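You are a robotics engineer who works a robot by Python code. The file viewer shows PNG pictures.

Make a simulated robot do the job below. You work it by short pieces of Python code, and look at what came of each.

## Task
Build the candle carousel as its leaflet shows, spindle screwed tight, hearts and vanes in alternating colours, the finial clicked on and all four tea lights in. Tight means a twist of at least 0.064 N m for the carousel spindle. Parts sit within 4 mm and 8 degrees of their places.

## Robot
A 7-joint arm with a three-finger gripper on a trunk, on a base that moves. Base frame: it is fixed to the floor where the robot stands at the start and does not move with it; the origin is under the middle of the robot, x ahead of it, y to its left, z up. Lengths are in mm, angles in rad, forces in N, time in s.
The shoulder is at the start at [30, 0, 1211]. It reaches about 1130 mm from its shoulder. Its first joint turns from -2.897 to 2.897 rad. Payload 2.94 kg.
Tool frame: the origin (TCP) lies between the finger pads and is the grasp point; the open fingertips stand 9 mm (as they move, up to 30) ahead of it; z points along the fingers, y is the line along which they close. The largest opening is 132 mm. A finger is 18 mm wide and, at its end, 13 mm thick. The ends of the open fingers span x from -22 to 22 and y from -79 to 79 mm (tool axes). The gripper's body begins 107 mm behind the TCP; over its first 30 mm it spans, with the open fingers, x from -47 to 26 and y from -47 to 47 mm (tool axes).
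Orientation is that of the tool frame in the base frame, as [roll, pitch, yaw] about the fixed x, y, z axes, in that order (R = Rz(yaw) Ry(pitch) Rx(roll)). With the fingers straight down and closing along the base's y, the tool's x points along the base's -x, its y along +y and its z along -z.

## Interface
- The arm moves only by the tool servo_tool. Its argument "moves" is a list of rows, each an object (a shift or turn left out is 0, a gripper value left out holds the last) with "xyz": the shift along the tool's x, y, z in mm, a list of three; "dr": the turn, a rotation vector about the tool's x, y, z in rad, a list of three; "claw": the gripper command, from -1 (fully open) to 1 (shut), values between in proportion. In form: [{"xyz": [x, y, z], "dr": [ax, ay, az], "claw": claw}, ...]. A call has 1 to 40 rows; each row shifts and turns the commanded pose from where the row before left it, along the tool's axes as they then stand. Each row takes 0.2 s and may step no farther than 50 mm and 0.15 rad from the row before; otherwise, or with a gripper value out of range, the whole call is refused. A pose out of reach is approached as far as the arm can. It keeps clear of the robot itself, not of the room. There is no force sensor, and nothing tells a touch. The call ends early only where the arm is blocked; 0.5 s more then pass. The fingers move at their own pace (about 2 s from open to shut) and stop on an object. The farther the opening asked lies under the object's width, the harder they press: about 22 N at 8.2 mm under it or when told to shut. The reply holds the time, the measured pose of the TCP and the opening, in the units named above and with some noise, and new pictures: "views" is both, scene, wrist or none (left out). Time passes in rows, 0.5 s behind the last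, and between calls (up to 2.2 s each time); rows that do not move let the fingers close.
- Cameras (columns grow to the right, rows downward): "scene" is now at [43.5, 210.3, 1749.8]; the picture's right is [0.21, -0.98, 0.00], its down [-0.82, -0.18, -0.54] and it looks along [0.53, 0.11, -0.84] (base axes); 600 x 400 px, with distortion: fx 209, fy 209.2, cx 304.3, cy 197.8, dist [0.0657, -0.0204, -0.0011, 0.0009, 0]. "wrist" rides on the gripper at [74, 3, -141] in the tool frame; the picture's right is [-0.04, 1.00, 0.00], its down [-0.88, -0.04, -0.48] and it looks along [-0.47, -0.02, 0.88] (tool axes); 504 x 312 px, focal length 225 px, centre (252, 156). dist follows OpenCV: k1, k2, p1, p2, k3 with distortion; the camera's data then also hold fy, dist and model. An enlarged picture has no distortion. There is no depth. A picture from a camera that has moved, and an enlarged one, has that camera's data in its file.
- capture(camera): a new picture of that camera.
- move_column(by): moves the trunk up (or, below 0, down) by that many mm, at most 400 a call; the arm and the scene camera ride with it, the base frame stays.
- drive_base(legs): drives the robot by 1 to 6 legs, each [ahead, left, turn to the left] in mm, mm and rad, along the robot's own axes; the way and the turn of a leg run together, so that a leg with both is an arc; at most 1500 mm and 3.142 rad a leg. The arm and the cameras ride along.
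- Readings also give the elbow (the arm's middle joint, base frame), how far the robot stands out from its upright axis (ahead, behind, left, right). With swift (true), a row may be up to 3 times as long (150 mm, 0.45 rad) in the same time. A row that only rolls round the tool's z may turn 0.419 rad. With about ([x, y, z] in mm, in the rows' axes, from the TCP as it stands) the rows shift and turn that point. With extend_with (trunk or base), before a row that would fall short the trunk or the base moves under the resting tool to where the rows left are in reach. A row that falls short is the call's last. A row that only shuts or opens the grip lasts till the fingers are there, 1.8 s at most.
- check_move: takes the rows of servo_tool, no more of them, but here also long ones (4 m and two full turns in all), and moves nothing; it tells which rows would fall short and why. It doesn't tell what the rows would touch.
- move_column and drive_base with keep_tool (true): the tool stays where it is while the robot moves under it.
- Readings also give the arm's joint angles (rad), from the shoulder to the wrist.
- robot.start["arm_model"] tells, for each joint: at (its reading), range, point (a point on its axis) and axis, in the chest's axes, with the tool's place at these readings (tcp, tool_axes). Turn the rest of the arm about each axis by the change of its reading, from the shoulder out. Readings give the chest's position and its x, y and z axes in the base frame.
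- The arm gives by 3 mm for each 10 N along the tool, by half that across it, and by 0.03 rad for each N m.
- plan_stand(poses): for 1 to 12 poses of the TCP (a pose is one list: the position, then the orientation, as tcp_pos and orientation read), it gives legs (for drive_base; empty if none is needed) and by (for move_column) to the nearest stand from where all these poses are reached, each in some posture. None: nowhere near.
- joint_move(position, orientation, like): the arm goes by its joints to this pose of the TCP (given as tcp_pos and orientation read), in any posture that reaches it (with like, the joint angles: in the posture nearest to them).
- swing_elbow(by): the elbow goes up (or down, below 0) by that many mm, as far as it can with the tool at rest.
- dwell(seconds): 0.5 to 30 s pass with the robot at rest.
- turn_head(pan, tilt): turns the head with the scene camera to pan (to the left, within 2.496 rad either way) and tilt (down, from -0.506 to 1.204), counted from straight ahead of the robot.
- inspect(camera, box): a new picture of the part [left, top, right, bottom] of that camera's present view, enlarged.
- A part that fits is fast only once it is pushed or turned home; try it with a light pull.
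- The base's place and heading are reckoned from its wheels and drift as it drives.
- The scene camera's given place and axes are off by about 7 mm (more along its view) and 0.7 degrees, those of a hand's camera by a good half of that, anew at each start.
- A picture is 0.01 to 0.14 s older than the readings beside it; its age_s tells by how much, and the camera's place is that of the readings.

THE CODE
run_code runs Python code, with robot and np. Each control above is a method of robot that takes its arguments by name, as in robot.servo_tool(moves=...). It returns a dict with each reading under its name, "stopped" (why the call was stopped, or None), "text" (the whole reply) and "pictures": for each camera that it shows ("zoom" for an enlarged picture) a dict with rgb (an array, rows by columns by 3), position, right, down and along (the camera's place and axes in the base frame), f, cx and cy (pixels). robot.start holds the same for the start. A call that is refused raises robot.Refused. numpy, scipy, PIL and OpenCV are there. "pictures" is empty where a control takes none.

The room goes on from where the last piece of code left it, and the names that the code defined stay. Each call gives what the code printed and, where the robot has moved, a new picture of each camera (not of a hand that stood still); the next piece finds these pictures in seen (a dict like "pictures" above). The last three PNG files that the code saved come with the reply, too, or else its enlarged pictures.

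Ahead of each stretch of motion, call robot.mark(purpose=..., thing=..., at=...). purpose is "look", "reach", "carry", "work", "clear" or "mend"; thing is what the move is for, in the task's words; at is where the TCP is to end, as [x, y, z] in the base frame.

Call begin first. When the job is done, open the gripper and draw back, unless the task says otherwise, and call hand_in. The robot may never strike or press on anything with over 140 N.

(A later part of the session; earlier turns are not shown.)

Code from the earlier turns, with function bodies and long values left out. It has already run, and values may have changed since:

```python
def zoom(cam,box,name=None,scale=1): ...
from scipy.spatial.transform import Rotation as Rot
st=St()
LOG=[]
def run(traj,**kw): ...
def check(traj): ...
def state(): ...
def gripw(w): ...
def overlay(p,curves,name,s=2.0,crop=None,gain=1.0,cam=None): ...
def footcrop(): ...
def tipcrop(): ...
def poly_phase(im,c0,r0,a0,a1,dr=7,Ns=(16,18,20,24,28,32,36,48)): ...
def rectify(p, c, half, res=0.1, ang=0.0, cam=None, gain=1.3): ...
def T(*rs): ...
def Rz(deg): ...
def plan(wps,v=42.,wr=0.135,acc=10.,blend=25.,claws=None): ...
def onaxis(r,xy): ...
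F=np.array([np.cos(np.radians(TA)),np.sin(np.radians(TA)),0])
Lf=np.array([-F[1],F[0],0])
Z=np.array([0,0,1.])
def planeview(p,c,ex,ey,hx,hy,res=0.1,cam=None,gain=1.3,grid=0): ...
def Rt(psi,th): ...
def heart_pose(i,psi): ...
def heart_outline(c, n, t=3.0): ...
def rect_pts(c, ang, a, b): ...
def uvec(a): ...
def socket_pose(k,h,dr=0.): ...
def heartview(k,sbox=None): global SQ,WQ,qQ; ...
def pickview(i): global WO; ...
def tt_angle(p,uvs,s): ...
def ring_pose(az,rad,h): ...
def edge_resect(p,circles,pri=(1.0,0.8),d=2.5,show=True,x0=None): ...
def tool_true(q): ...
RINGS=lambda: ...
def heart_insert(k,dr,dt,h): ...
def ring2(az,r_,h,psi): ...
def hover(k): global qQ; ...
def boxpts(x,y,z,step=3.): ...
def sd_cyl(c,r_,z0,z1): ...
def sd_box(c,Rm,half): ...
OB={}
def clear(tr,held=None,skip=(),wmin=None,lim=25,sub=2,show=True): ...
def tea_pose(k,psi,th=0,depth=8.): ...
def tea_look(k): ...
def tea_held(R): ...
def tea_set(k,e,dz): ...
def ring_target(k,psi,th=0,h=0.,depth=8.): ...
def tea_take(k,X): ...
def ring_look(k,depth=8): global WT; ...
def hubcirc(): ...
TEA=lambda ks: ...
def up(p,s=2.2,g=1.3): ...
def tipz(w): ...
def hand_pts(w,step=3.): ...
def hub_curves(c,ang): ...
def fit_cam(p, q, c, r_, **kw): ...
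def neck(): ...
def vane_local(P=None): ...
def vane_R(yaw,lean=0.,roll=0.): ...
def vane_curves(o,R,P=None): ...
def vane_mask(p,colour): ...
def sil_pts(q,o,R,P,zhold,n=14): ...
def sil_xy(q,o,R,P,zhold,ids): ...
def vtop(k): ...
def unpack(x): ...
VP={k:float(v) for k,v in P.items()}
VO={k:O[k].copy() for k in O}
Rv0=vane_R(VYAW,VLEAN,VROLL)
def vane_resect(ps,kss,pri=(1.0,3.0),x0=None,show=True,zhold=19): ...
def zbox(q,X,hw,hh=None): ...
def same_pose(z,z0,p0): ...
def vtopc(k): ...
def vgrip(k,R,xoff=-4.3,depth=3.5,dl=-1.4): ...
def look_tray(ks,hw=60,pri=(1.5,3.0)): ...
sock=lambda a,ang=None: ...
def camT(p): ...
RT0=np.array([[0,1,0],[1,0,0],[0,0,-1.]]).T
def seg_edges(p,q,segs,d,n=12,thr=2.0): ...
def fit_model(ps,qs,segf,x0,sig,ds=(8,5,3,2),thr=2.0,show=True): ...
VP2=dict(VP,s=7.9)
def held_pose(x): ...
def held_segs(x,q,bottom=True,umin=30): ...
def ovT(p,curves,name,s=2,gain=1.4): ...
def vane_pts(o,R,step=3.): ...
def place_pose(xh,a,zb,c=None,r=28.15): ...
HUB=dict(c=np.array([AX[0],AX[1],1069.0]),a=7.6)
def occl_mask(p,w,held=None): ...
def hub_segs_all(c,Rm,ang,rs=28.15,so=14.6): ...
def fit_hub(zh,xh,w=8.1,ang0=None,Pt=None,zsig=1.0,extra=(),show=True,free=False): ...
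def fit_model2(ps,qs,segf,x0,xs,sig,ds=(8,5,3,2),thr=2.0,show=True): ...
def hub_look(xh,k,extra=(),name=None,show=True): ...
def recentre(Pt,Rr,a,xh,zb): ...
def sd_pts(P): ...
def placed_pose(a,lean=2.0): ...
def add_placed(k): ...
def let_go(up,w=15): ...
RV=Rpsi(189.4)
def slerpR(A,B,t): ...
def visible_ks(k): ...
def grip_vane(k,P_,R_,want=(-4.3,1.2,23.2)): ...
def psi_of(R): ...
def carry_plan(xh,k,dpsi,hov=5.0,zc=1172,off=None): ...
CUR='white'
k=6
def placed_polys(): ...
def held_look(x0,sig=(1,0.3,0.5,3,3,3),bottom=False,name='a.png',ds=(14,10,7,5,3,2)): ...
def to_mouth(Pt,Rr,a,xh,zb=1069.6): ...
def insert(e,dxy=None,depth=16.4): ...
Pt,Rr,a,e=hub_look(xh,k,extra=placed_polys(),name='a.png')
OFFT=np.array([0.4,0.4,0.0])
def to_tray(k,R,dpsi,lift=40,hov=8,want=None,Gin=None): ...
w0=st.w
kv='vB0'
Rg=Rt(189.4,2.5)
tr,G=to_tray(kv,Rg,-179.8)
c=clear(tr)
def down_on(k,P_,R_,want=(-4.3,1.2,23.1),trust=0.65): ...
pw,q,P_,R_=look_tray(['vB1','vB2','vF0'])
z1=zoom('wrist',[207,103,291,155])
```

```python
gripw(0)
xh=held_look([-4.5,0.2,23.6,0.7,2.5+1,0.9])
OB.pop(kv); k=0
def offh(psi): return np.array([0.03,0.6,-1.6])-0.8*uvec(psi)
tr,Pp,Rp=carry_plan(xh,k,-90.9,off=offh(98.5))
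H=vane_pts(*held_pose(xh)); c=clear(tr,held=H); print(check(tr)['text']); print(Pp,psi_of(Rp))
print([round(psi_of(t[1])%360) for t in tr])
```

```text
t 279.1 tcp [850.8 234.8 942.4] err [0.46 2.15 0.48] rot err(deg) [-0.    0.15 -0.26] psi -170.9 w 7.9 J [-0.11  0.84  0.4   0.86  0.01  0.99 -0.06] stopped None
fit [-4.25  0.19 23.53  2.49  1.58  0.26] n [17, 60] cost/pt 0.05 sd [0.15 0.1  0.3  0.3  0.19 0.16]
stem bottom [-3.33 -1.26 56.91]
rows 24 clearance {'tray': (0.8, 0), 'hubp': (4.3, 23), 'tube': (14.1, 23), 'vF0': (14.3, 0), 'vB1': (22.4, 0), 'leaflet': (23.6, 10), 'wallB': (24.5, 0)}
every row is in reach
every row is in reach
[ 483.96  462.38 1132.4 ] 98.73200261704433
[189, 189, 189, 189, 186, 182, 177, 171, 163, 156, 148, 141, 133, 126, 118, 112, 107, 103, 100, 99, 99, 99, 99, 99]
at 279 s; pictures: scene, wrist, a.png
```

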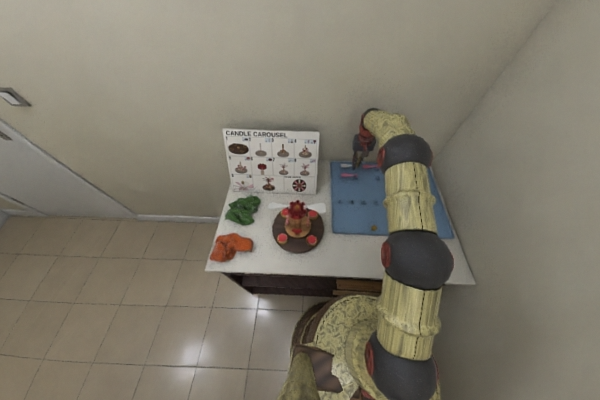

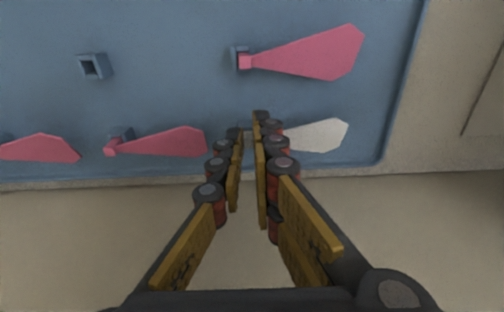

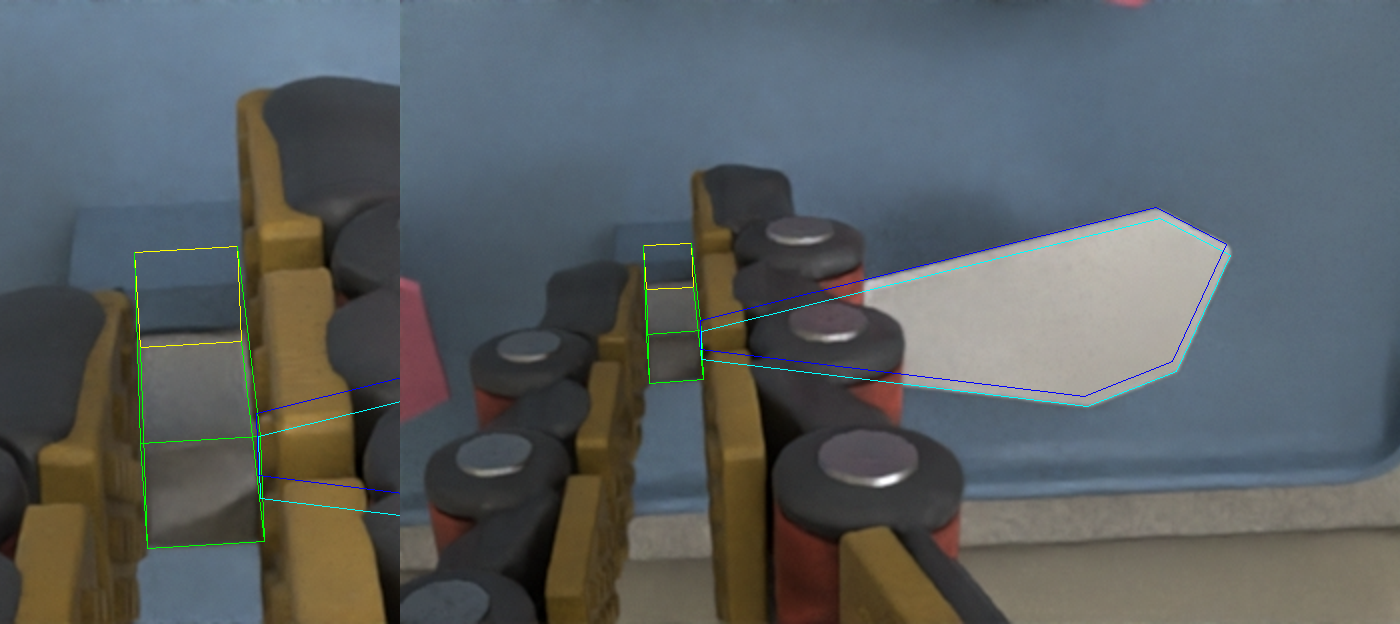

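```python
def carry_plan(xh,k,dpsi,hov=5.0,zc=1172,off=None,bow=0,fr=0.68,mf=0.35,first=None):
    a=HUB['a']+45*k; Pp,Rp=place_pose(xh,a,1069+hov,r=HUB['rs']); Pp=Pp-(offh(a+90) if off is None else off)
    R0=st.R; Rb=Rz(-dpsi)@Rp   # the end attitude without the turn
    Rm=lambda t:Rz(dpsi*t)@slerpR(R0,Rb,t)
    top=st.p+Z*60+(0 if first is None else first); m=np.r_[Pp[:2]+(st.p[:2]-Pp[:2])*mf,zc]-F*bow
    robot.mark(purpose='carry',thing=CUR+' vane',at=[float(v) for v in Pp-Z*(16+hov)])
    return plan([(top,R0,0,25),(m,Rm(fr),0),(Pp+Z*42,Rp,0),(Pp,Rp,0,12)],blend=[35,80,25],acc=8),Pp,Rp
xh[3]=0.5; xh[5]=0.9; xh[2]+=0.1
H=vane_pts(*held_pose(xh))
tr,Pp,Rp=carry_plan(xh,k,-90.9,bow=35,fr=0.6); c=clear(tr,held=H,lim=45); assert c.get('leaflet',(99,))[0]>28
run(tr)
def at_hub(xh,k):
    xa=held_look(xh,sig=(0.5,0.3,0.3,2,2,2),bottom=False,ds=(10,8,5,3,2),name='b.png')
    xb=held_look(xa,sig=(0.2,0.3,0.2,2,2,2),bottom=True,ds=(8,5,3,2),name='b.png')
    xh=(xa+xb)/2
    return (xh,)+hub_look(xh,k,extra=placed_polys(),name='a.png')
xh,Pt,Rr,a,e=at_hub(xh,k)
```

```text
rows 25 clearance {'tray': (0.9, 0), 'hubp': (4.3, 24), 'tube': (14.1, 24), 'vF0': (14.3, 0), 'vB1': (22.4, 0), 'wallB': (24.5, 0), 'pv2': (26.3, 24), 'pv6': (29.3, 24), 'leaflet': (33.6, 10)}
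t 284.6 tcp [ 486.   465.3 1131.7] err [ 1.28  2.81 -0.83] rot err(deg) [-0.29  0.18 -0.4 ] psi 99.0 w 7.9 J [-0.66 -0.01  0.59  1.58 -0.04  0.98  2.09] stopped None
fit [-4.22  0.13 23.57  1.28  2.24  0.8 ] n [17, 61] cost/pt 0.08 sd [0.11 0.09 0.22 0.26 0.19 0.14]
stem bottom [-2.9  -0.61 56.96]
fit [-4.23  0.26 23.56  1.59  1.34  0.85] n [27, 65] cost/pt 0.12 sd [0.08 0.12 0.15 0.26 0.12 0.14]
stem bottom [-3.44 -0.66 56.97]
fit [-0.86 -0.86 -1.43  8.58 28.32 14.65] n [155] cost/pt 0.09 sd [0.04 0.11 0.27 0.06 0.03 0.03]
tool [ 484.92  461.92 1131.12] minus cmd [ 0.2  -0.57 -1.41] hub angle 8.58 | stem end - socket [-0.58 -0.62  5.28] vane rot [-0.2   1.01 -0.37]
at 285 s; pictures: scene, wrist, b.png, a.png
```

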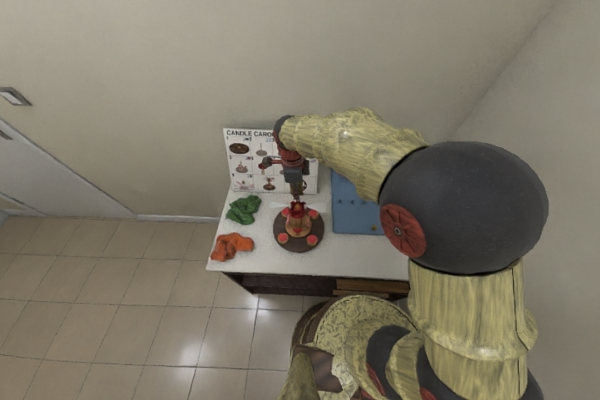

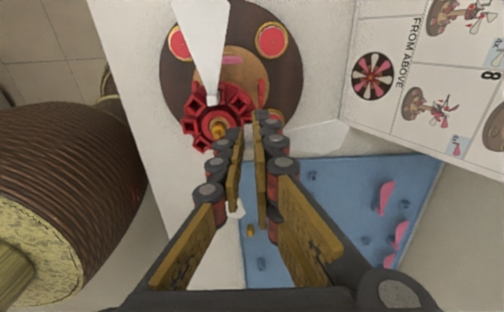

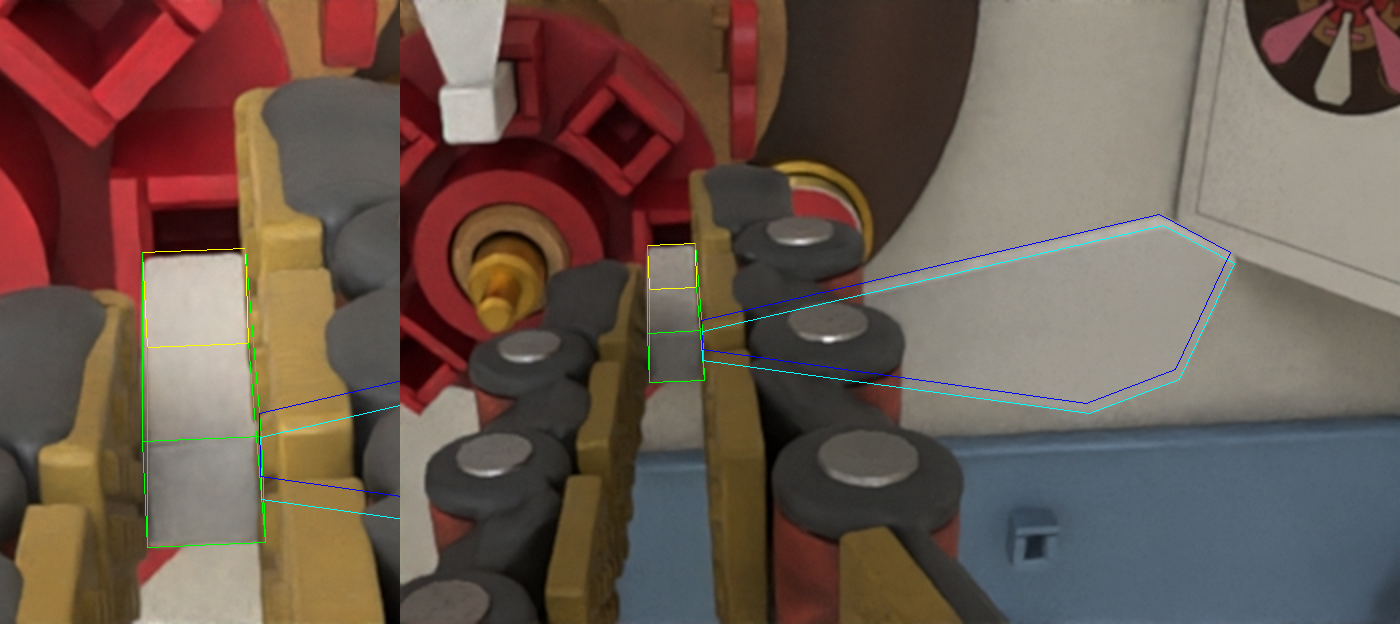

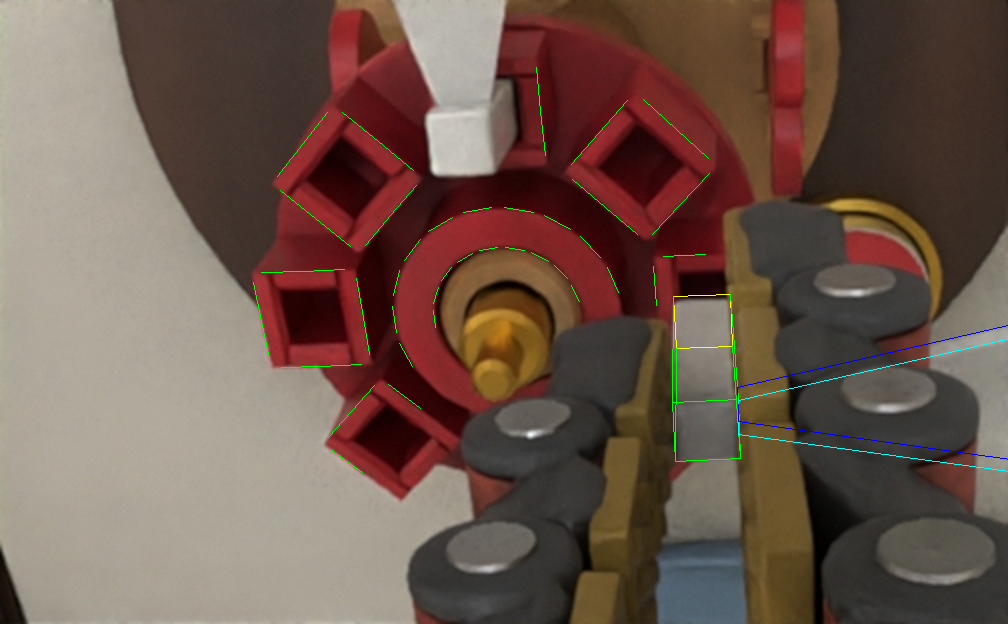

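```python
def to_mouth(e,g=0.8,zb=0.7):
    d=np.r_[-g*e[:2],zb-e[2]]; print('shift',d); Pc=st.p+d
    run(plan([(Pc-Z*d[2]*0.45,st.R,0,3),(Pc,st.R,0,2)],acc=2,blend=1))
to_mouth(e)
Pt,Rr,a,e=hub_look(xh,k,extra=placed_polys())
z1=zoom('wrist',[207,103,291,155],'z.png',2)
```

```text
shift [ 0.47  0.49 -4.58]
t 285.7 tcp [ 486.7  465.6 1127.1] err [ 1.52  2.62 -0.85] rot err(deg) [-0.14 -0.03 -0.45] psi 98.9 w 7.9 J [-0.66 -0.01  0.59  1.58 -0.04  0.98  2.09] stopped None
fit [ 0.26 -1.35 -0.5   8.55 28.32 14.65] n [154] cost/pt 0.07 sd [0.05 0.11 0.27 0.06 0.03 0.03]
tool [ 485.45  462.72 1126.98] minus cmd [ 0.27 -0.26 -0.97] hub angle 8.55 | stem end - socket [-0.1   0.25  1.14] vane rot [-0.16  1.04 -0.42]
at 286 s; pictures: scene, wrist, z.png
```

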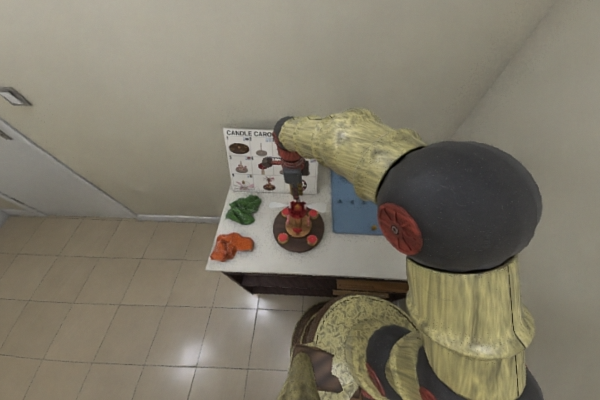

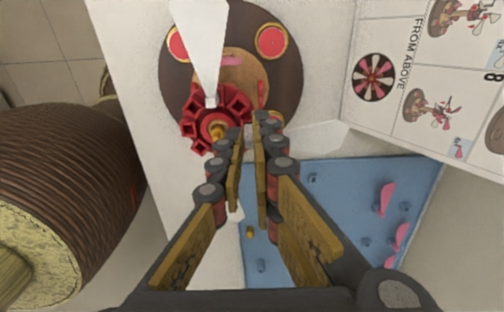

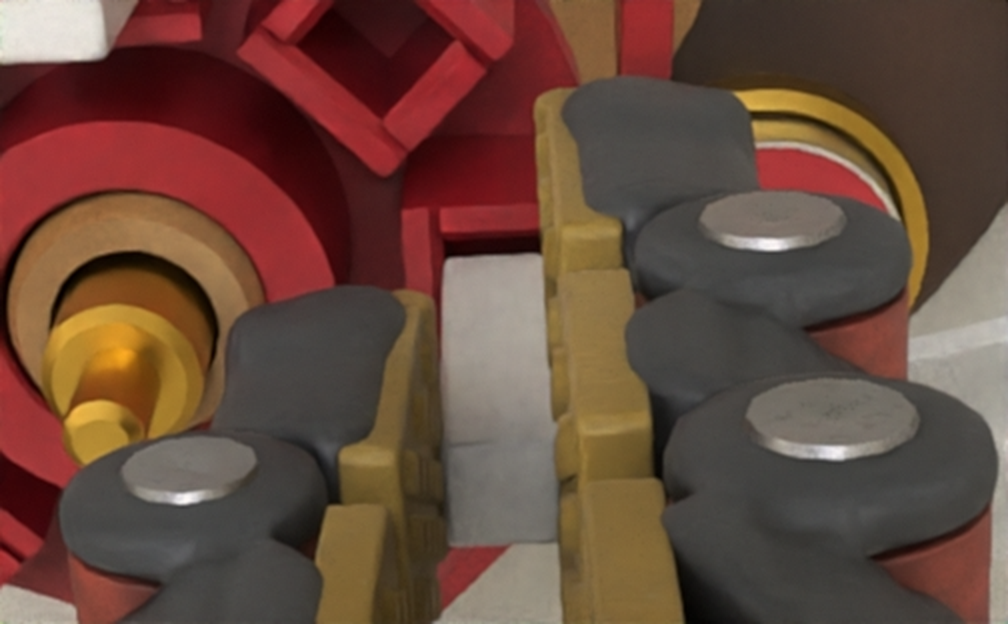

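```python
insert(e)
xa=held_look(xh,sig=(0.5,0.3,0.5,3,3,3),ds=(8,5,3,2),name='b.png')
Pt,Rr,a,e=hub_look(xh,k,extra=placed_polys(),name='a.png')
```

```text
t 287.7 tcp [ 487.1  466.3 1111.3] err [1.85 3.49 0.89] rot err(deg) [-0.22  0.13 -0.46] psi 98.9 w 7.9 J [-0.66  0.01  0.61  1.59 -0.04  0.94  2.1 ] stopped None
fit [-4.18  0.25 23.46  1.53  2.3   0.93] n [19, 56] cost/pt 0.07 sd [0.14 0.09 0.29 0.31 0.2  0.16]
stem bottom [-2.83 -0.63 56.86]
fit [ 0.57 -1.8  -1.52  8.82 28.33 14.64] n [157] cost/pt 0.08 sd [0.04 0.11 0.22 0.06 0.03 0.02]
tool [ 485.72  462.81 1109.2 ] minus cmd [ 0.47 -0.01 -1.21] hub angle 8.82 | stem end - socket [  0.22   0.17 -16.64] vane rot [-0.19  1.01 -0.71]
at 288 s; pictures: scene, wrist, b.png, a.png
```

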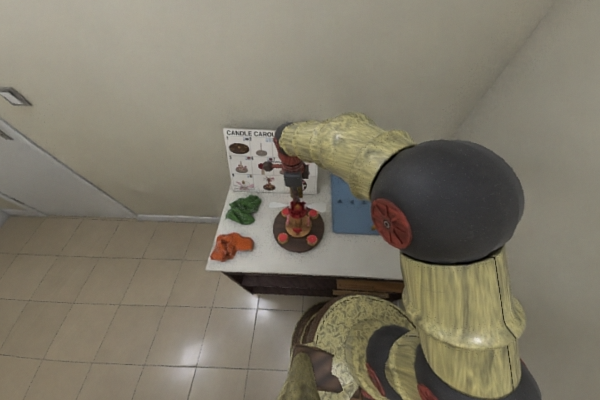

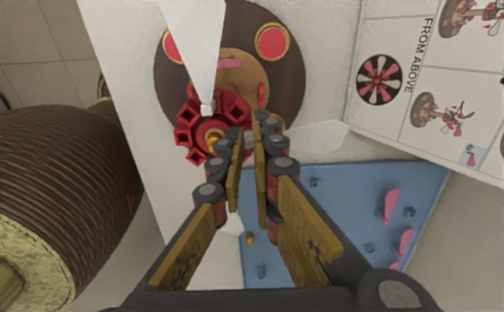

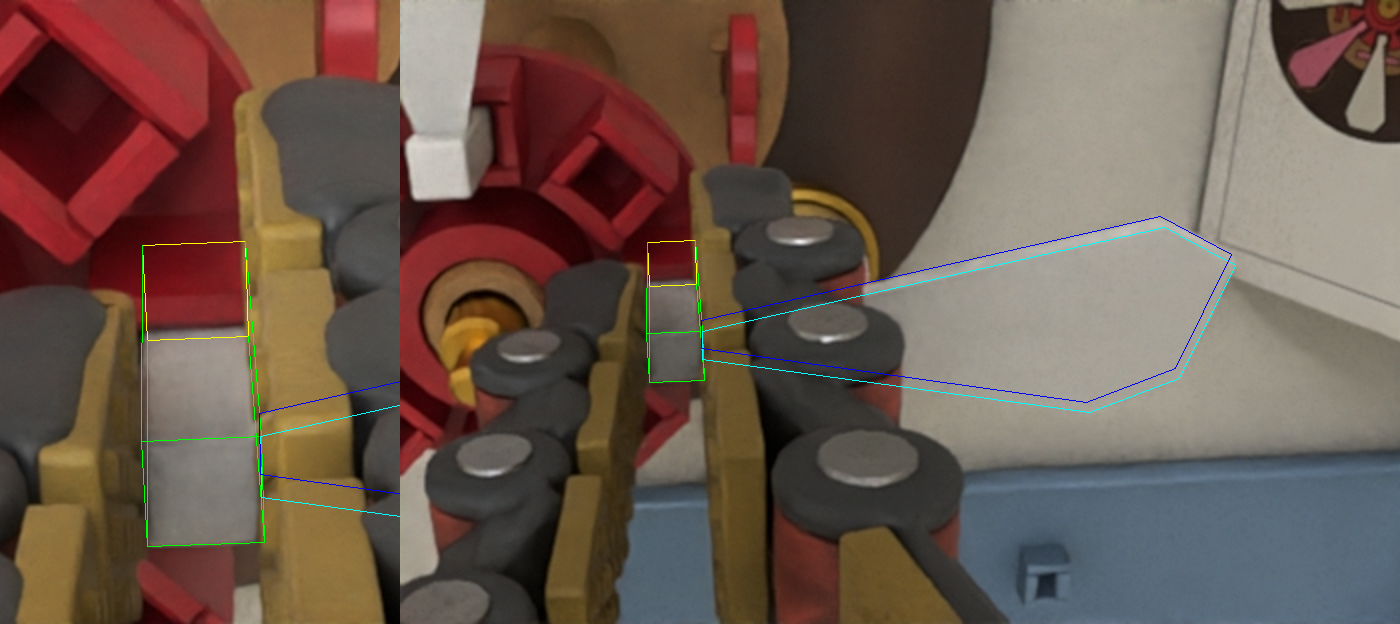

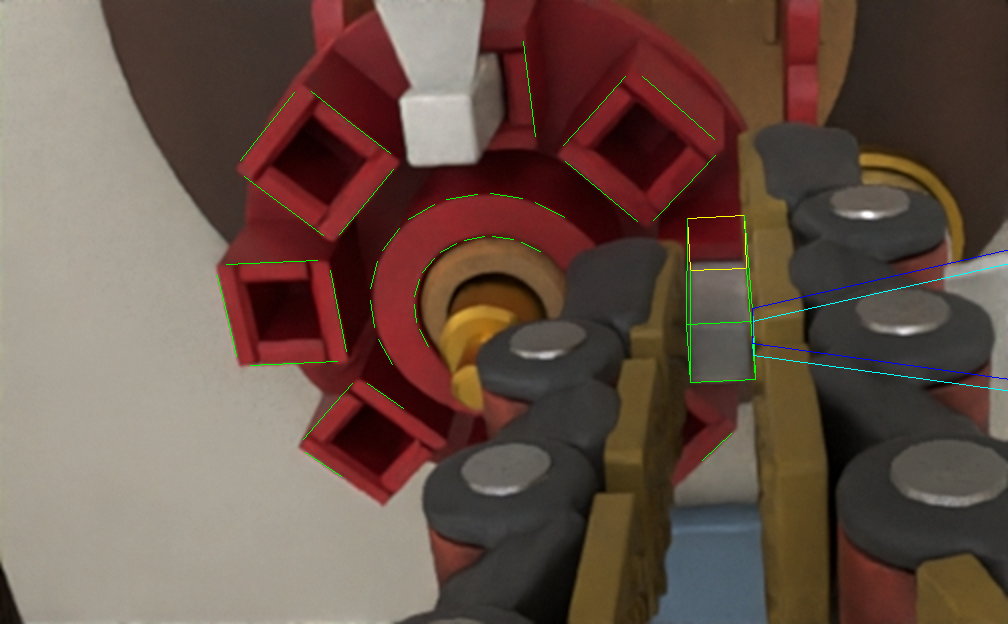

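```python
HUB['a']=a-45*k; add_placed(k)
zs=zoom('scene',[240,95,390,215],'s.png',2)
for L_ in LOG[-16:]:
    d=L_[2]; print(np.round(L_[0]),{k_:np.round(v,0) for k_,v in d.items() if 'elbow' in k_})
am=robot.start['arm_model']; print(am)
print(st.last['text'])
```

```text
[ 451.  480. 1132.] {'elbow': array([ 172.,  242., 1601.])}
[ 450.  480. 1129.] {'elbow': array([ 176.,  240., 1604.])}
[ 451.  480. 1111.] {'elbow': array([ 183.,  249., 1599.])}
[ 451.  480. 1109.] {'elbow': array([ 181.,  247., 1598.])}
[ 451.  480. 1111.] {'elbow': array([ 182.,  248., 1596.])}
[828.  -4. 951.] {'elbow': array([ 454.,   72., 1394.])}
[ 466.  426. 1133.] {'elbow': array([ 170.,  224., 1606.])}
[ 469.  424. 1129.] {'elbow': array([ 178.,  223., 1605.])}
[ 468.  426. 1128.] {'elbow': array([ 172.,  224., 1606.])}
[ 468.  426. 1111.] {'elbow': array([ 178.,  229., 1602.])}
[ 468.  426. 1112.] {'elbow': array([ 179.,  226., 1601.])}
[851. 232. 950.] {'elbow': array([ 458.,  191., 1396.])}
[850. 233. 942.] {'elbow': array([ 458.,  191., 1393.])}
[ 485.  462. 1133.] {'elbow': array([ 188.,  247., 1600.])}
[ 485.  463. 1128.] {'elbow': array([ 188.,  247., 1601.])}
[ 485.  463. 1110.] {'elbow': array([ 197.,  252., 1593.])}
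{'at': [-1.50831, -0.32254, 0.57893, 2.00713, 0.0, 0.87633, 1.50831], 'range': [[-2.86234, 2.86234], [-1.46608, 2.05949], [-0.45379, 1.65806], [0.03491, 2.56563], [-2.86234, 2.86234], [-2.00713, 2.00713], [-3.00197, 3.00197]], 'point': [[29.3, -2.9, -176.9], [29.2, -3.4, 1.1], [24.6, -74.7, 213.0], [30.6, 21.4, 419.0], [38.6, 149.5, 367.0], [52.2, 365.6, 188.4], [52.2, 365.9, 118.4]], 'axis': [[0.0007, 0.0028, -1.0], [-0.9981, 0.0624, -0.0005], [-0.9981, 0.0624, -0.0005], [-0.9981, 0.0624, -0.0005], [0.0484, 0.7699, -0.6364], [-0.9981, 0.0624, -0.0004], [0.0007, 0.0047, -1.0]], 'slides': [False, False, False, False, False, False, False], 'tcp': [52.4, 366.8, -79.6], 'tool_axes': [[-1.0, 0.0, -0.0007], [0.0, 1.0, 0.0047], [0.0007, 0.0047, -1.0]]}
time_s: 287.7
tcp_pos: [487.1, 466.3, 1111.3]
orientation: [3.136, 0.031, 1.727]
gripper_width: 7.9
joint angles: [-0.663, 0.005, 0.613, 1.588, -0.037, 0.942, 2.096]
elbow: [196.6, 252.0, 1592.9]
joints allow a turn about the tool's z of: [0.873, -5.061]
trunk travel left (down, up): [-274.0, 266.0]
robot x, y, heading: [42.3, 153.7, 0.001]
stands out: [510.0, 287.0, 417.0, 270.0]
chest position: [41.7, 155.0, 1209.6]
chest axes: [[1.0, -0.0022, -0.0032], [0.0022, 1.0, -0.003], [0.0033, 0.003, 1.0]]
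head pan, tilt: [0.209, 1.002]
at 288 s; pictures: s.png
```

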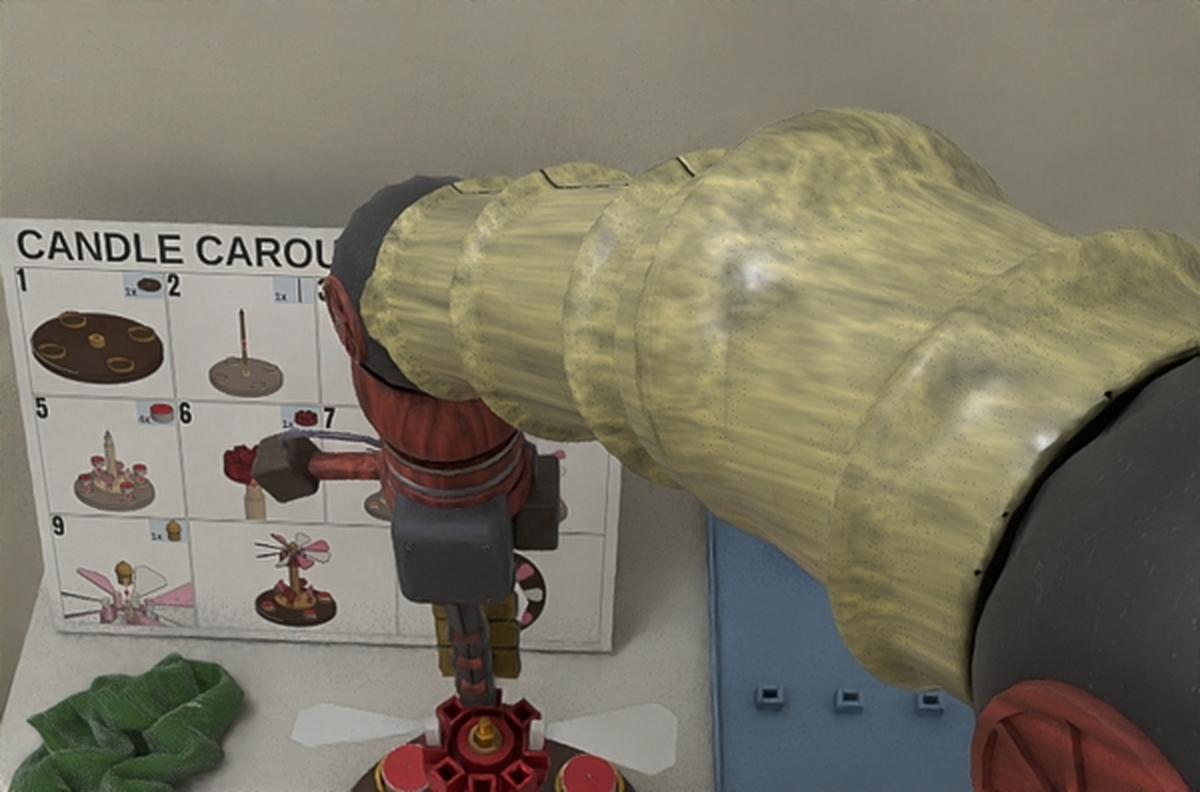

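```python
def lean(th,side): return Rot.from_rotvec(-np.radians(side)*F).as_matrix()@Rt(189.4,th)
def to_tray(k,R,dpsi,lift=40,hov=8,dl=-1.2,appr=None):
    G=vgrip(k,R,dl=dl); Gc=G-OFFT
    R0=st.R; Rb=Rz(-dpsi)@R; Rm=lambda t:Rz(dpsi*t)@slerpR(R0,Rb,t)
    top=st.p+Z*lift; m=top[:2]+(Gc[:2]-top[:2])*0.4
    return plan([(top,st.R,15,20),(np.r_[m,top[2]+5],Rm(0.42),15),(Gc+Z*60+(-F*8 if appr is None else appr),R,15),(Gc+Z*hov,R,15,16)],blend=[22,90,35],acc=10),G
kv='vB3'; Rg=lean(7.5,2.5); print(-Rg[:,2]@F,-Rg[:,2]@Lf)
w0=st.w; st.w=15
tr,G=to_tray(kv,Rg,90.5,dl=-0.5,appr=-F*14+Lf*8); c=clear(tr,lim=40); print(check(tr)['text'])
t3,_=to_tray(kv,Rg,90.5,dl=-0.5,appr=-F*14+Lf*8,hov=-2); print(check(t3)['text']); st.w=w0
# finger clearance to the blade at the grip, open 15 and shut 8
VPTS=vane_pts(VO[kv],Rv0,1.); s_,b_=vane_local(VP2)
def blade_gap(G,R,w,kv):
    h=w/2; out=[]
    for x0,x1 in [(4,22),(-22,-4)]:
        P=boxpts((x0,x1),(h,h+13),(tipz(w)+0.6-0.01,tipz(w)+0.6),0.5)@R.T+G; Lc=(P-VO[kv])@Rv0
        hw=(VP['w0']+(Lc[:,0]-3.75)*(VP['w1']-VP['w0'])/(VP['u1']-3.75))*np.cos(np.radians(VP['phi']))
        lat=np.abs(Lc[:,1])-hw; ver=Lc[:,2]-(VP['hb']+1.12+np.clip(Lc[:,1],-hw,hw)*np.tan(np.radians(VP['phi'])))
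        out.append(round(float(np.maximum(lat,ver).min()),2))
    return out
for R_x,nm in [(RV,'vertical'),(Rt(189.4,2.5),'2.5'),(Rg,'corner')]:
    Gx=vgrip(kv,R_x,dl=-1.0); print(nm,blade_gap(Gx,R_x,15,kv),blade_gap(Gx,R_x,9.5,kv))
```

```text
-0.13052619222005155 0.0432462174596361
rows 27 clearance {'vB3': (0.3, 26), 'pv0': (2.5, 0), 'tube': (4.5, 0), 'pv2': (12.8, 0), 'hubp': (14.3, 0), 'vF3': (15.2, 25), 'wallR': (19.8, 26), 'pv6': (21.2, 0), 'tray': (33.5, 26), 'wallB': (36.9, 26)}
every row is in reach
every row is in reach
every row is in reach
every row is in reach
vertical [1.1, -0.13] [1.83, 0.27]
2.5 [0.89, -0.05] [1.65, 0.33]
corner [0.46, -0.21] [1.27, 0.27]
at 288 s; pictures: scene, wrist
```

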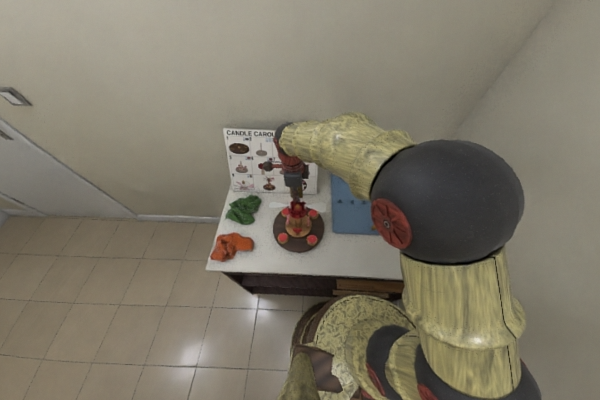

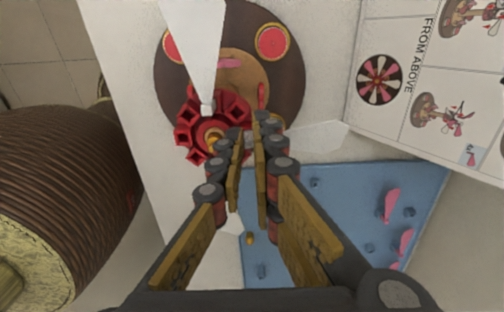

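```python
robot.mark(purpose='clear',thing='white vane',at=[float(v) for v in st.p+Z*40])
let_go(0.8)
tr,G=to_tray(kv,Rg,90.5,dl=-0.5,appr=-F*12+Lf*6,hov=9.5); c=clear(tr); assert c.get('wallR',(99,))[0]>15
robot.mark(purpose='reach',thing='white vane',at=[float(v) for v in G])
run(tr)
pw,q,P_,R_=look_tray(['vB2','vF3','vB1'])
print('stem top in tool',R_.T@(vtopc(kv)-P_))
z1=zoom('wrist',[207,103,291,155]); overlay(z1,vane_curves(VO[kv],Rv0,VP2),'a.png',s=2,cam=q,gain=1.3)
zs=zoom('scene',[255,175,345,245],'s.png',2)
```

```text
t 288.7 tcp [ 486.9  466.4 1111.7] err [1.65 3.59 0.49] rot err(deg) [-0.15 -0.32 -0.39] psi 99.0 w 15.2 J [-0.67  0.    0.61  1.59 -0.04  0.94  2.1 ] stopped None
rows 27 clearance {'vB3': (1.8, 26), 'pv0': (2.8, 0), 'tube': (5.2, 0), 'pv2': (12.8, 0), 'hubp': (15.1, 0), 'vF3': (15.6, 26), 'wallR': (19.8, 26), 'pv6': (21.2, 0)}
t 295.2 tcp [ 904.1 -104.6  952.1] err [-1.2   2.05  0.68] rot err(deg) [ 0.16 -0.1  -0.39] psi -170.7 w 15.2 J [ 0.3   1.1   0.22  0.59  0.02  1.08 -0.47] stopped None
vane resect [-2.26  0.6  -0.14 -2.64 -0.83 -2.  ] cost/pt 0.08 281
tool [ 904.38 -106.15  951.51] minus cmd [-0.92  0.51  0.09] rot [ 0.08 -0.28 -0.49]
stem top in tool [-4.18  0.64 32.75]
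at 295 s; pictures: scene, wrist, a.png, s.png
```

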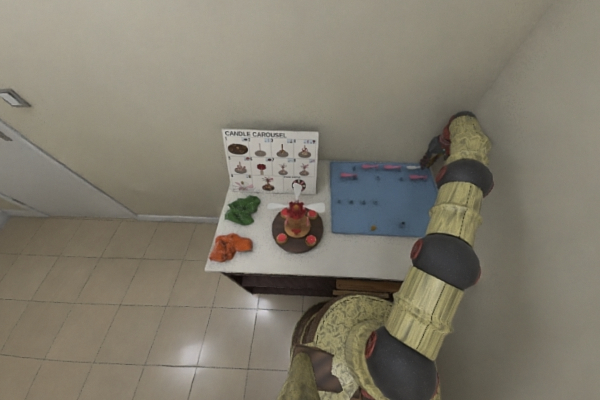

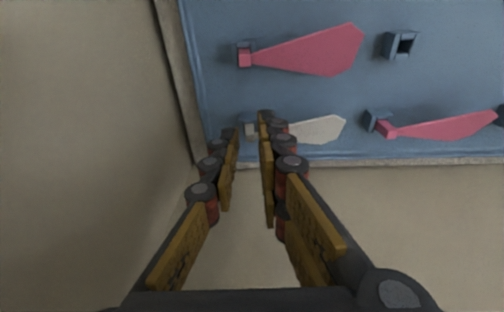

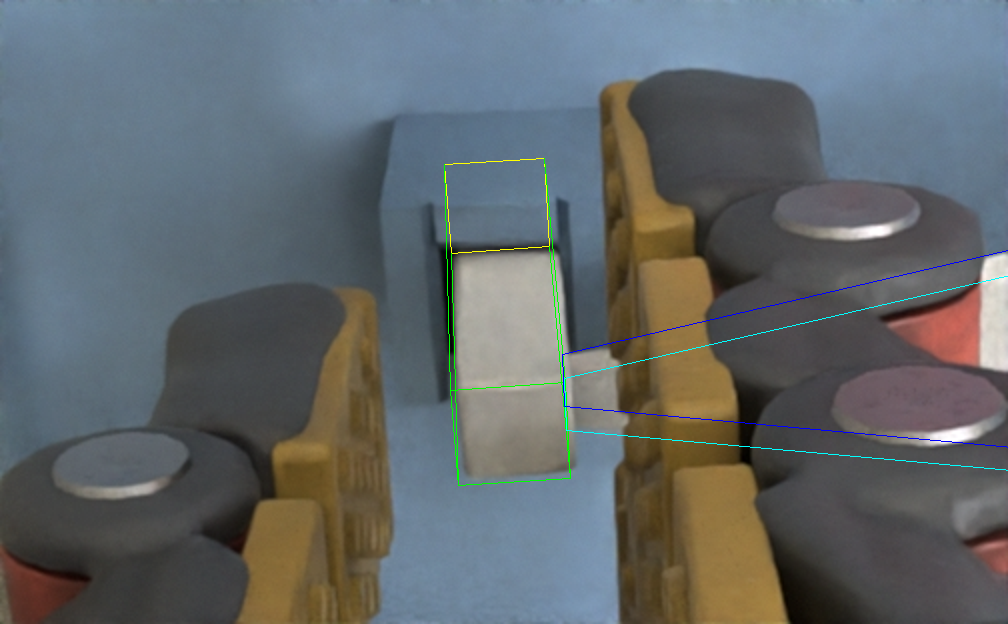

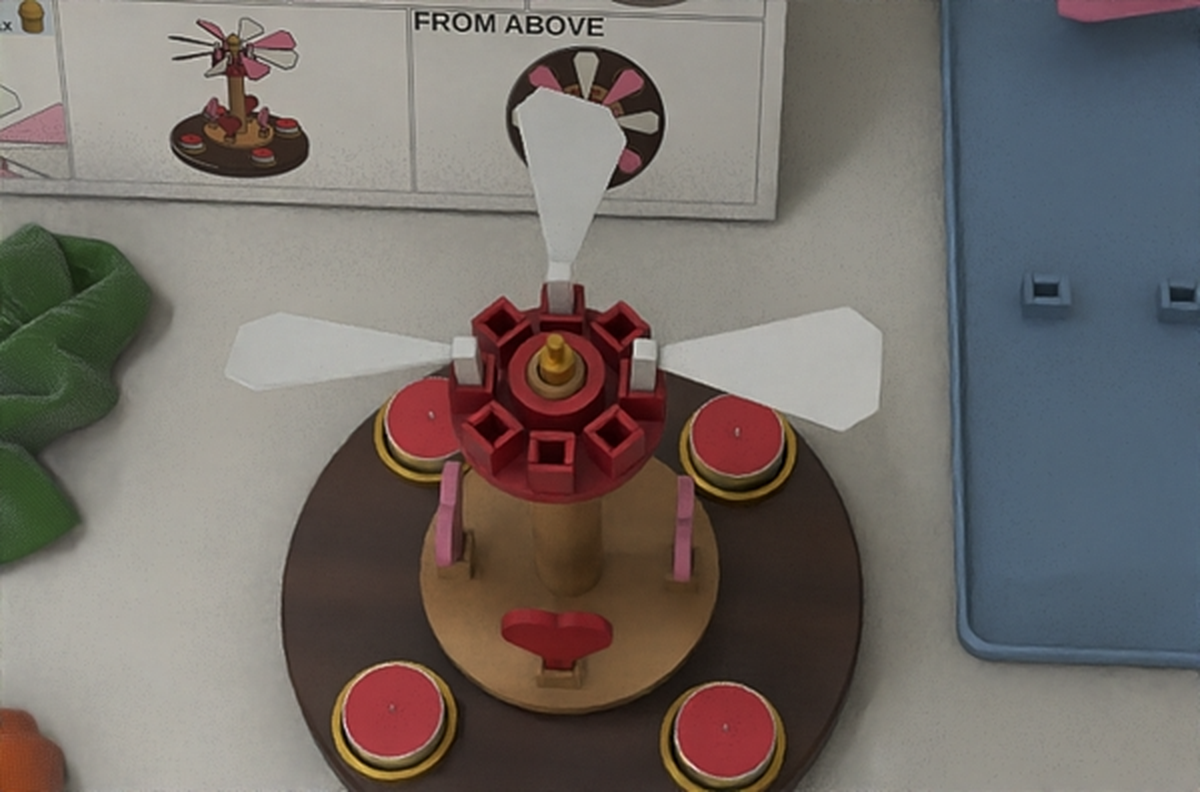

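```python
down_on(kv,P_,R_,want=(-4.6,0.3,23.0),trust=0.8)
pw,q,P_,R_=look_tray(['vB2','vF3','vB1'])
print('stem top in tool',R_.T@(vtopc(kv)-P_))
z1=zoom('wrist',[207,103,291,155]); overlay(z1,vane_curves(VO[kv],Rv0,VP2),'a.png',s=2,cam=q,gain=1.3)
```

```text
shift [ 0.64  0.09 -9.7 ]
t 296.3 tcp [ 904.9 -104.   943.3] err [-1.04  2.57  1.58] rot err(deg) [ 0.16 -0.1  -0.39] psi -170.7 w 15.2 J [ 0.3   1.12  0.22  0.58  0.02  1.07 -0.47] stopped None
vane resect [-2.6  -0.54  1.05 -0.01 -1.95  0.21] cost/pt 0.09 284
tool [ 905.74 -106.43  942.01] minus cmd [-0.2   0.13  0.29] rot [ 0.13 -0.21 -0.47]
stem top in tool [-4.21  0.7  23.14]
at 296 s; pictures: scene, wrist, a.png
```

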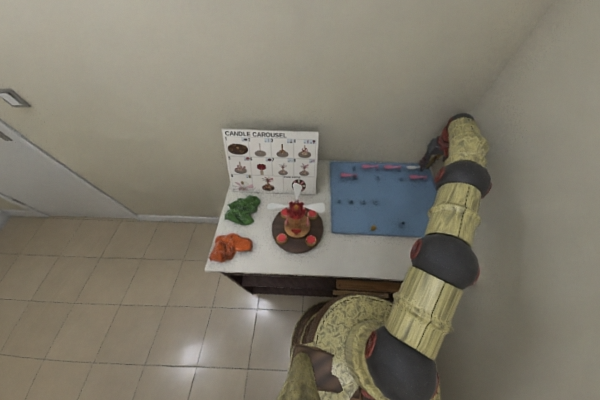

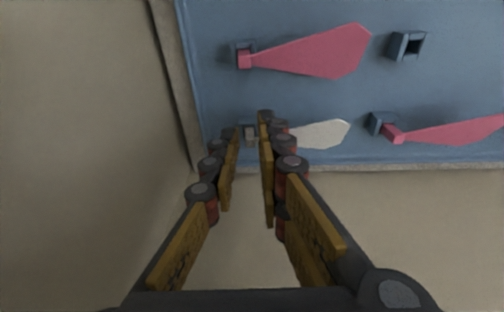

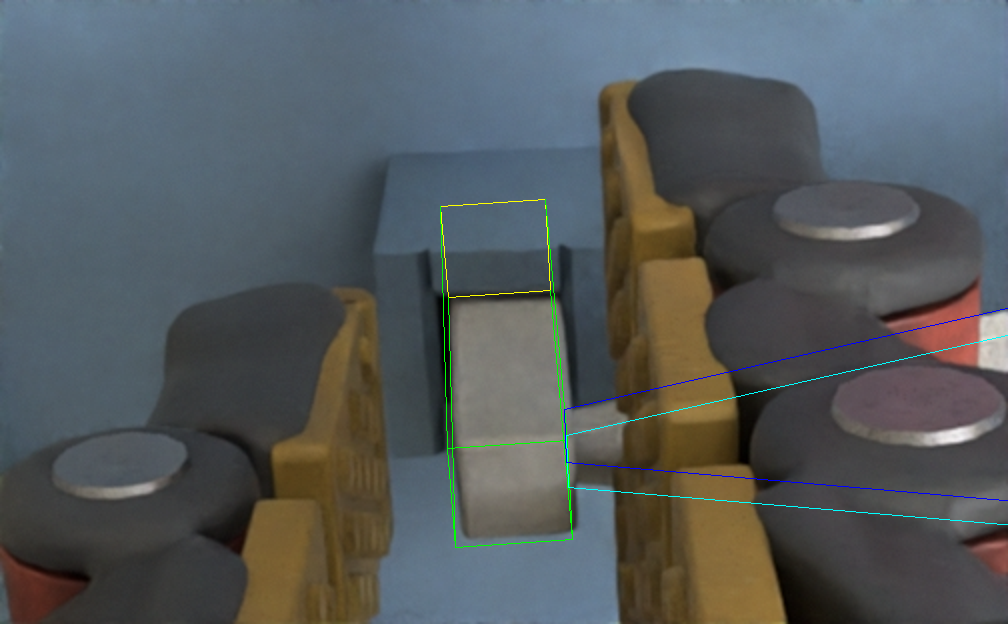

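```python
gripw(0)
def expect_held(kv,P_,R_):
    rv=np.degrees(Rot.from_matrix(R_.T@Rv0@RT0.T).as_rotvec()); t=R_.T@(vtopc(kv)-P_)
    return np.array([t[0]+0.2,0.2,t[2]+0.1,1.2,rv[1],0.7])
x0=expect_held(kv,P_,R_); print(x0)
xh=held_look(x0)
OB.pop(kv); k=4
xh[3]=min(xh[3],0.9)
H=vane_pts(*held_pose(xh))
tr,Pp,Rp=carry_plan(xh,k,89.4,first=-F*3+Lf*2,fr=0.68)
c=clear(tr,held=H,lim=40); print(check(tr)['text']); print(Pp,psi_of(Rp),Rp[:,2])
print([round(psi_of(t[1])%360) for t in tr])
```

```text
t 297.3 tcp [ 904.5 -103.8  943.2] err [-1.44  2.77  1.48] rot err(deg) [0.08 0.   0.06] psi -170.2 w 7.9 J [ 0.3   1.12  0.22  0.58  0.03  1.08 -0.48] stopped None
[-4.01  0.2  23.24  1.2   8.73  0.7 ]
fit [-4.08  0.17 23.64  1.29  8.59  0.7 ] n [21, 59] cost/pt 0.07 sd [0.15 0.09 0.3  0.3  0.17 0.18]
stem bottom [ 0.92 -0.55 56.69]
rows 30 clearance {'tray': (1.1, 0), 'hubp': (4.3, 29), 'tube': (14.4, 29), 'vF3': (15.4, 0), 'wallR': (19.8, 0), 'pv6': (24.8, 29), 'pv2': (30.0, 28), 'vB2': (32.3, 0), 'wallB': (36.3, 0)}
every row is in reach
every row is in reach
[ 431.94  440.23 1131.79] -80.5434003638707 [-0.04  0.15 -0.99]
[190, 190, 190, 190, 192, 194, 197, 202, 207, 212, 217, 222, 227, 232, 237, 242, 248, 252, 257, 262, 267, 271, 274, 277, 278, 279, 279, 279, 279, 279]
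at 297 s; pictures: scene, wrist, a.png
```

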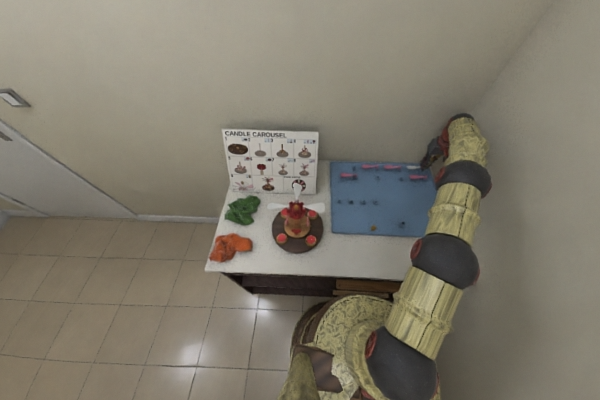

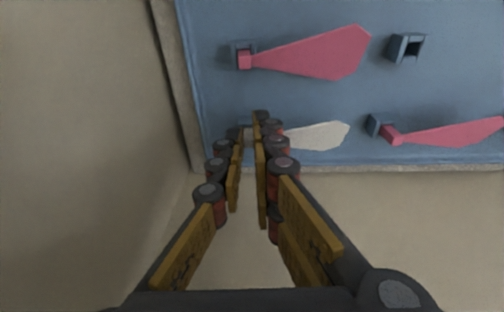

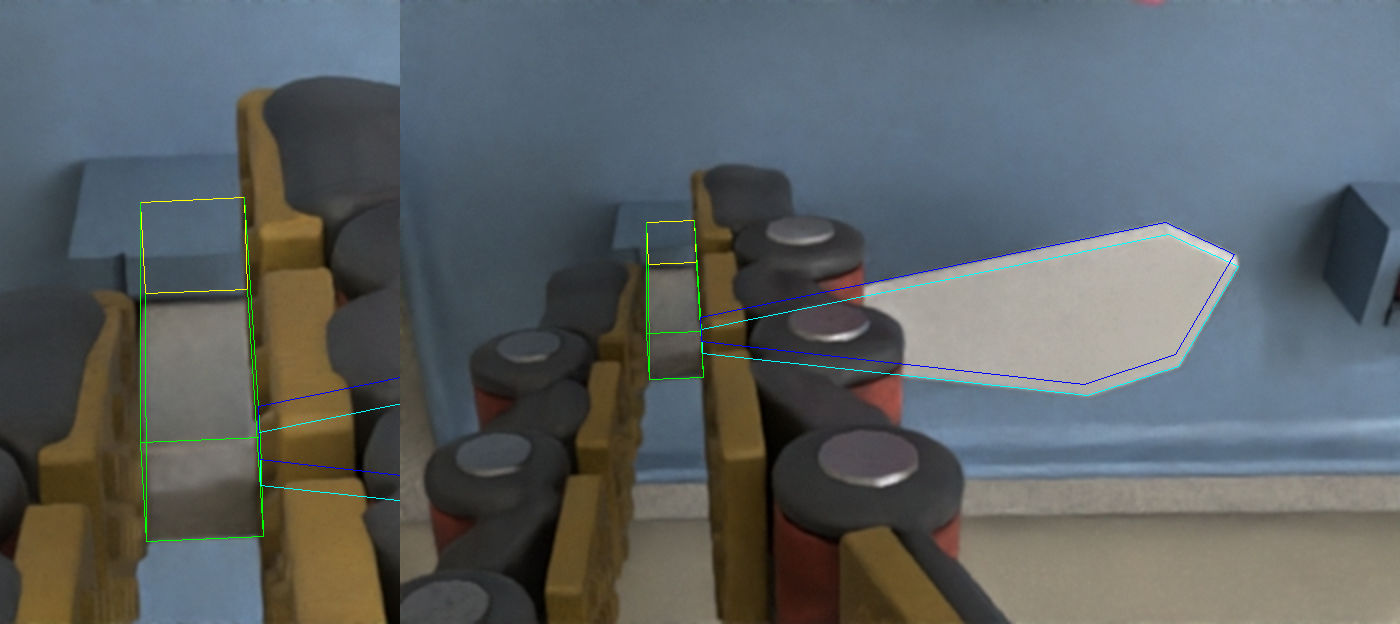

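```python
tr,Pp,Rp=carry_plan(xh,k,89.4,first=Lf*1.0,fr=0.68)
c=clear(tr,held=H); assert c['wallR'][0]>15; assert 'short' not in check(tr)['text']
run(tr)
xh,Pt,Rr,a,e=at_hub(xh,k)
```

```text
rows 30 clearance {'tray': (1.1, 0), 'hubp': (4.3, 29), 'tube': (14.4, 29), 'vF3': (15.5, 0), 'wallR': (19.8, 0), 'pv6': (24.8, 29)}
every row is in reach
t 304.5 tcp [ 432.3  445.  1131.9] err [0.36 4.77 0.11] rot err(deg) [-0.03 -0.19 -0.16] psi -80.7 w 7.9 J [-0.6  -0.17  0.61  1.78  0.18  0.87 -1.25] stopped None
fit [-4.35  0.09 23.81  0.99  9.45  0.67] n [22, 60] cost/pt 0.10 sd [0.11 0.08 0.23 0.26 0.17 0.16]
stem bottom [ 1.14 -0.45 56.79]
fit [-4.68  0.22 23.83  1.25  8.77  0.47] n [31, 62] cost/pt 0.13 sd [0.07 0.1  0.15 0.24 0.11 0.15]
stem bottom [ 0.42 -0.48 56.86]
fit [ 1.71  0.68 -1.55  9.33 28.31 14.66] n [143] cost/pt 0.10 sd [0.04 0.14 0.27 0.07 0.03 0.03]
tool [ 431.06  441.95 1129.99] minus cmd [-0.88  1.72 -1.8 ] hub angle 9.33 | stem end - socket [-0.56  0.83  4.69] vane rot [-0.41 -0.45 -0.57]
at 304 s; pictures: scene, wrist, b.png, a.png
```

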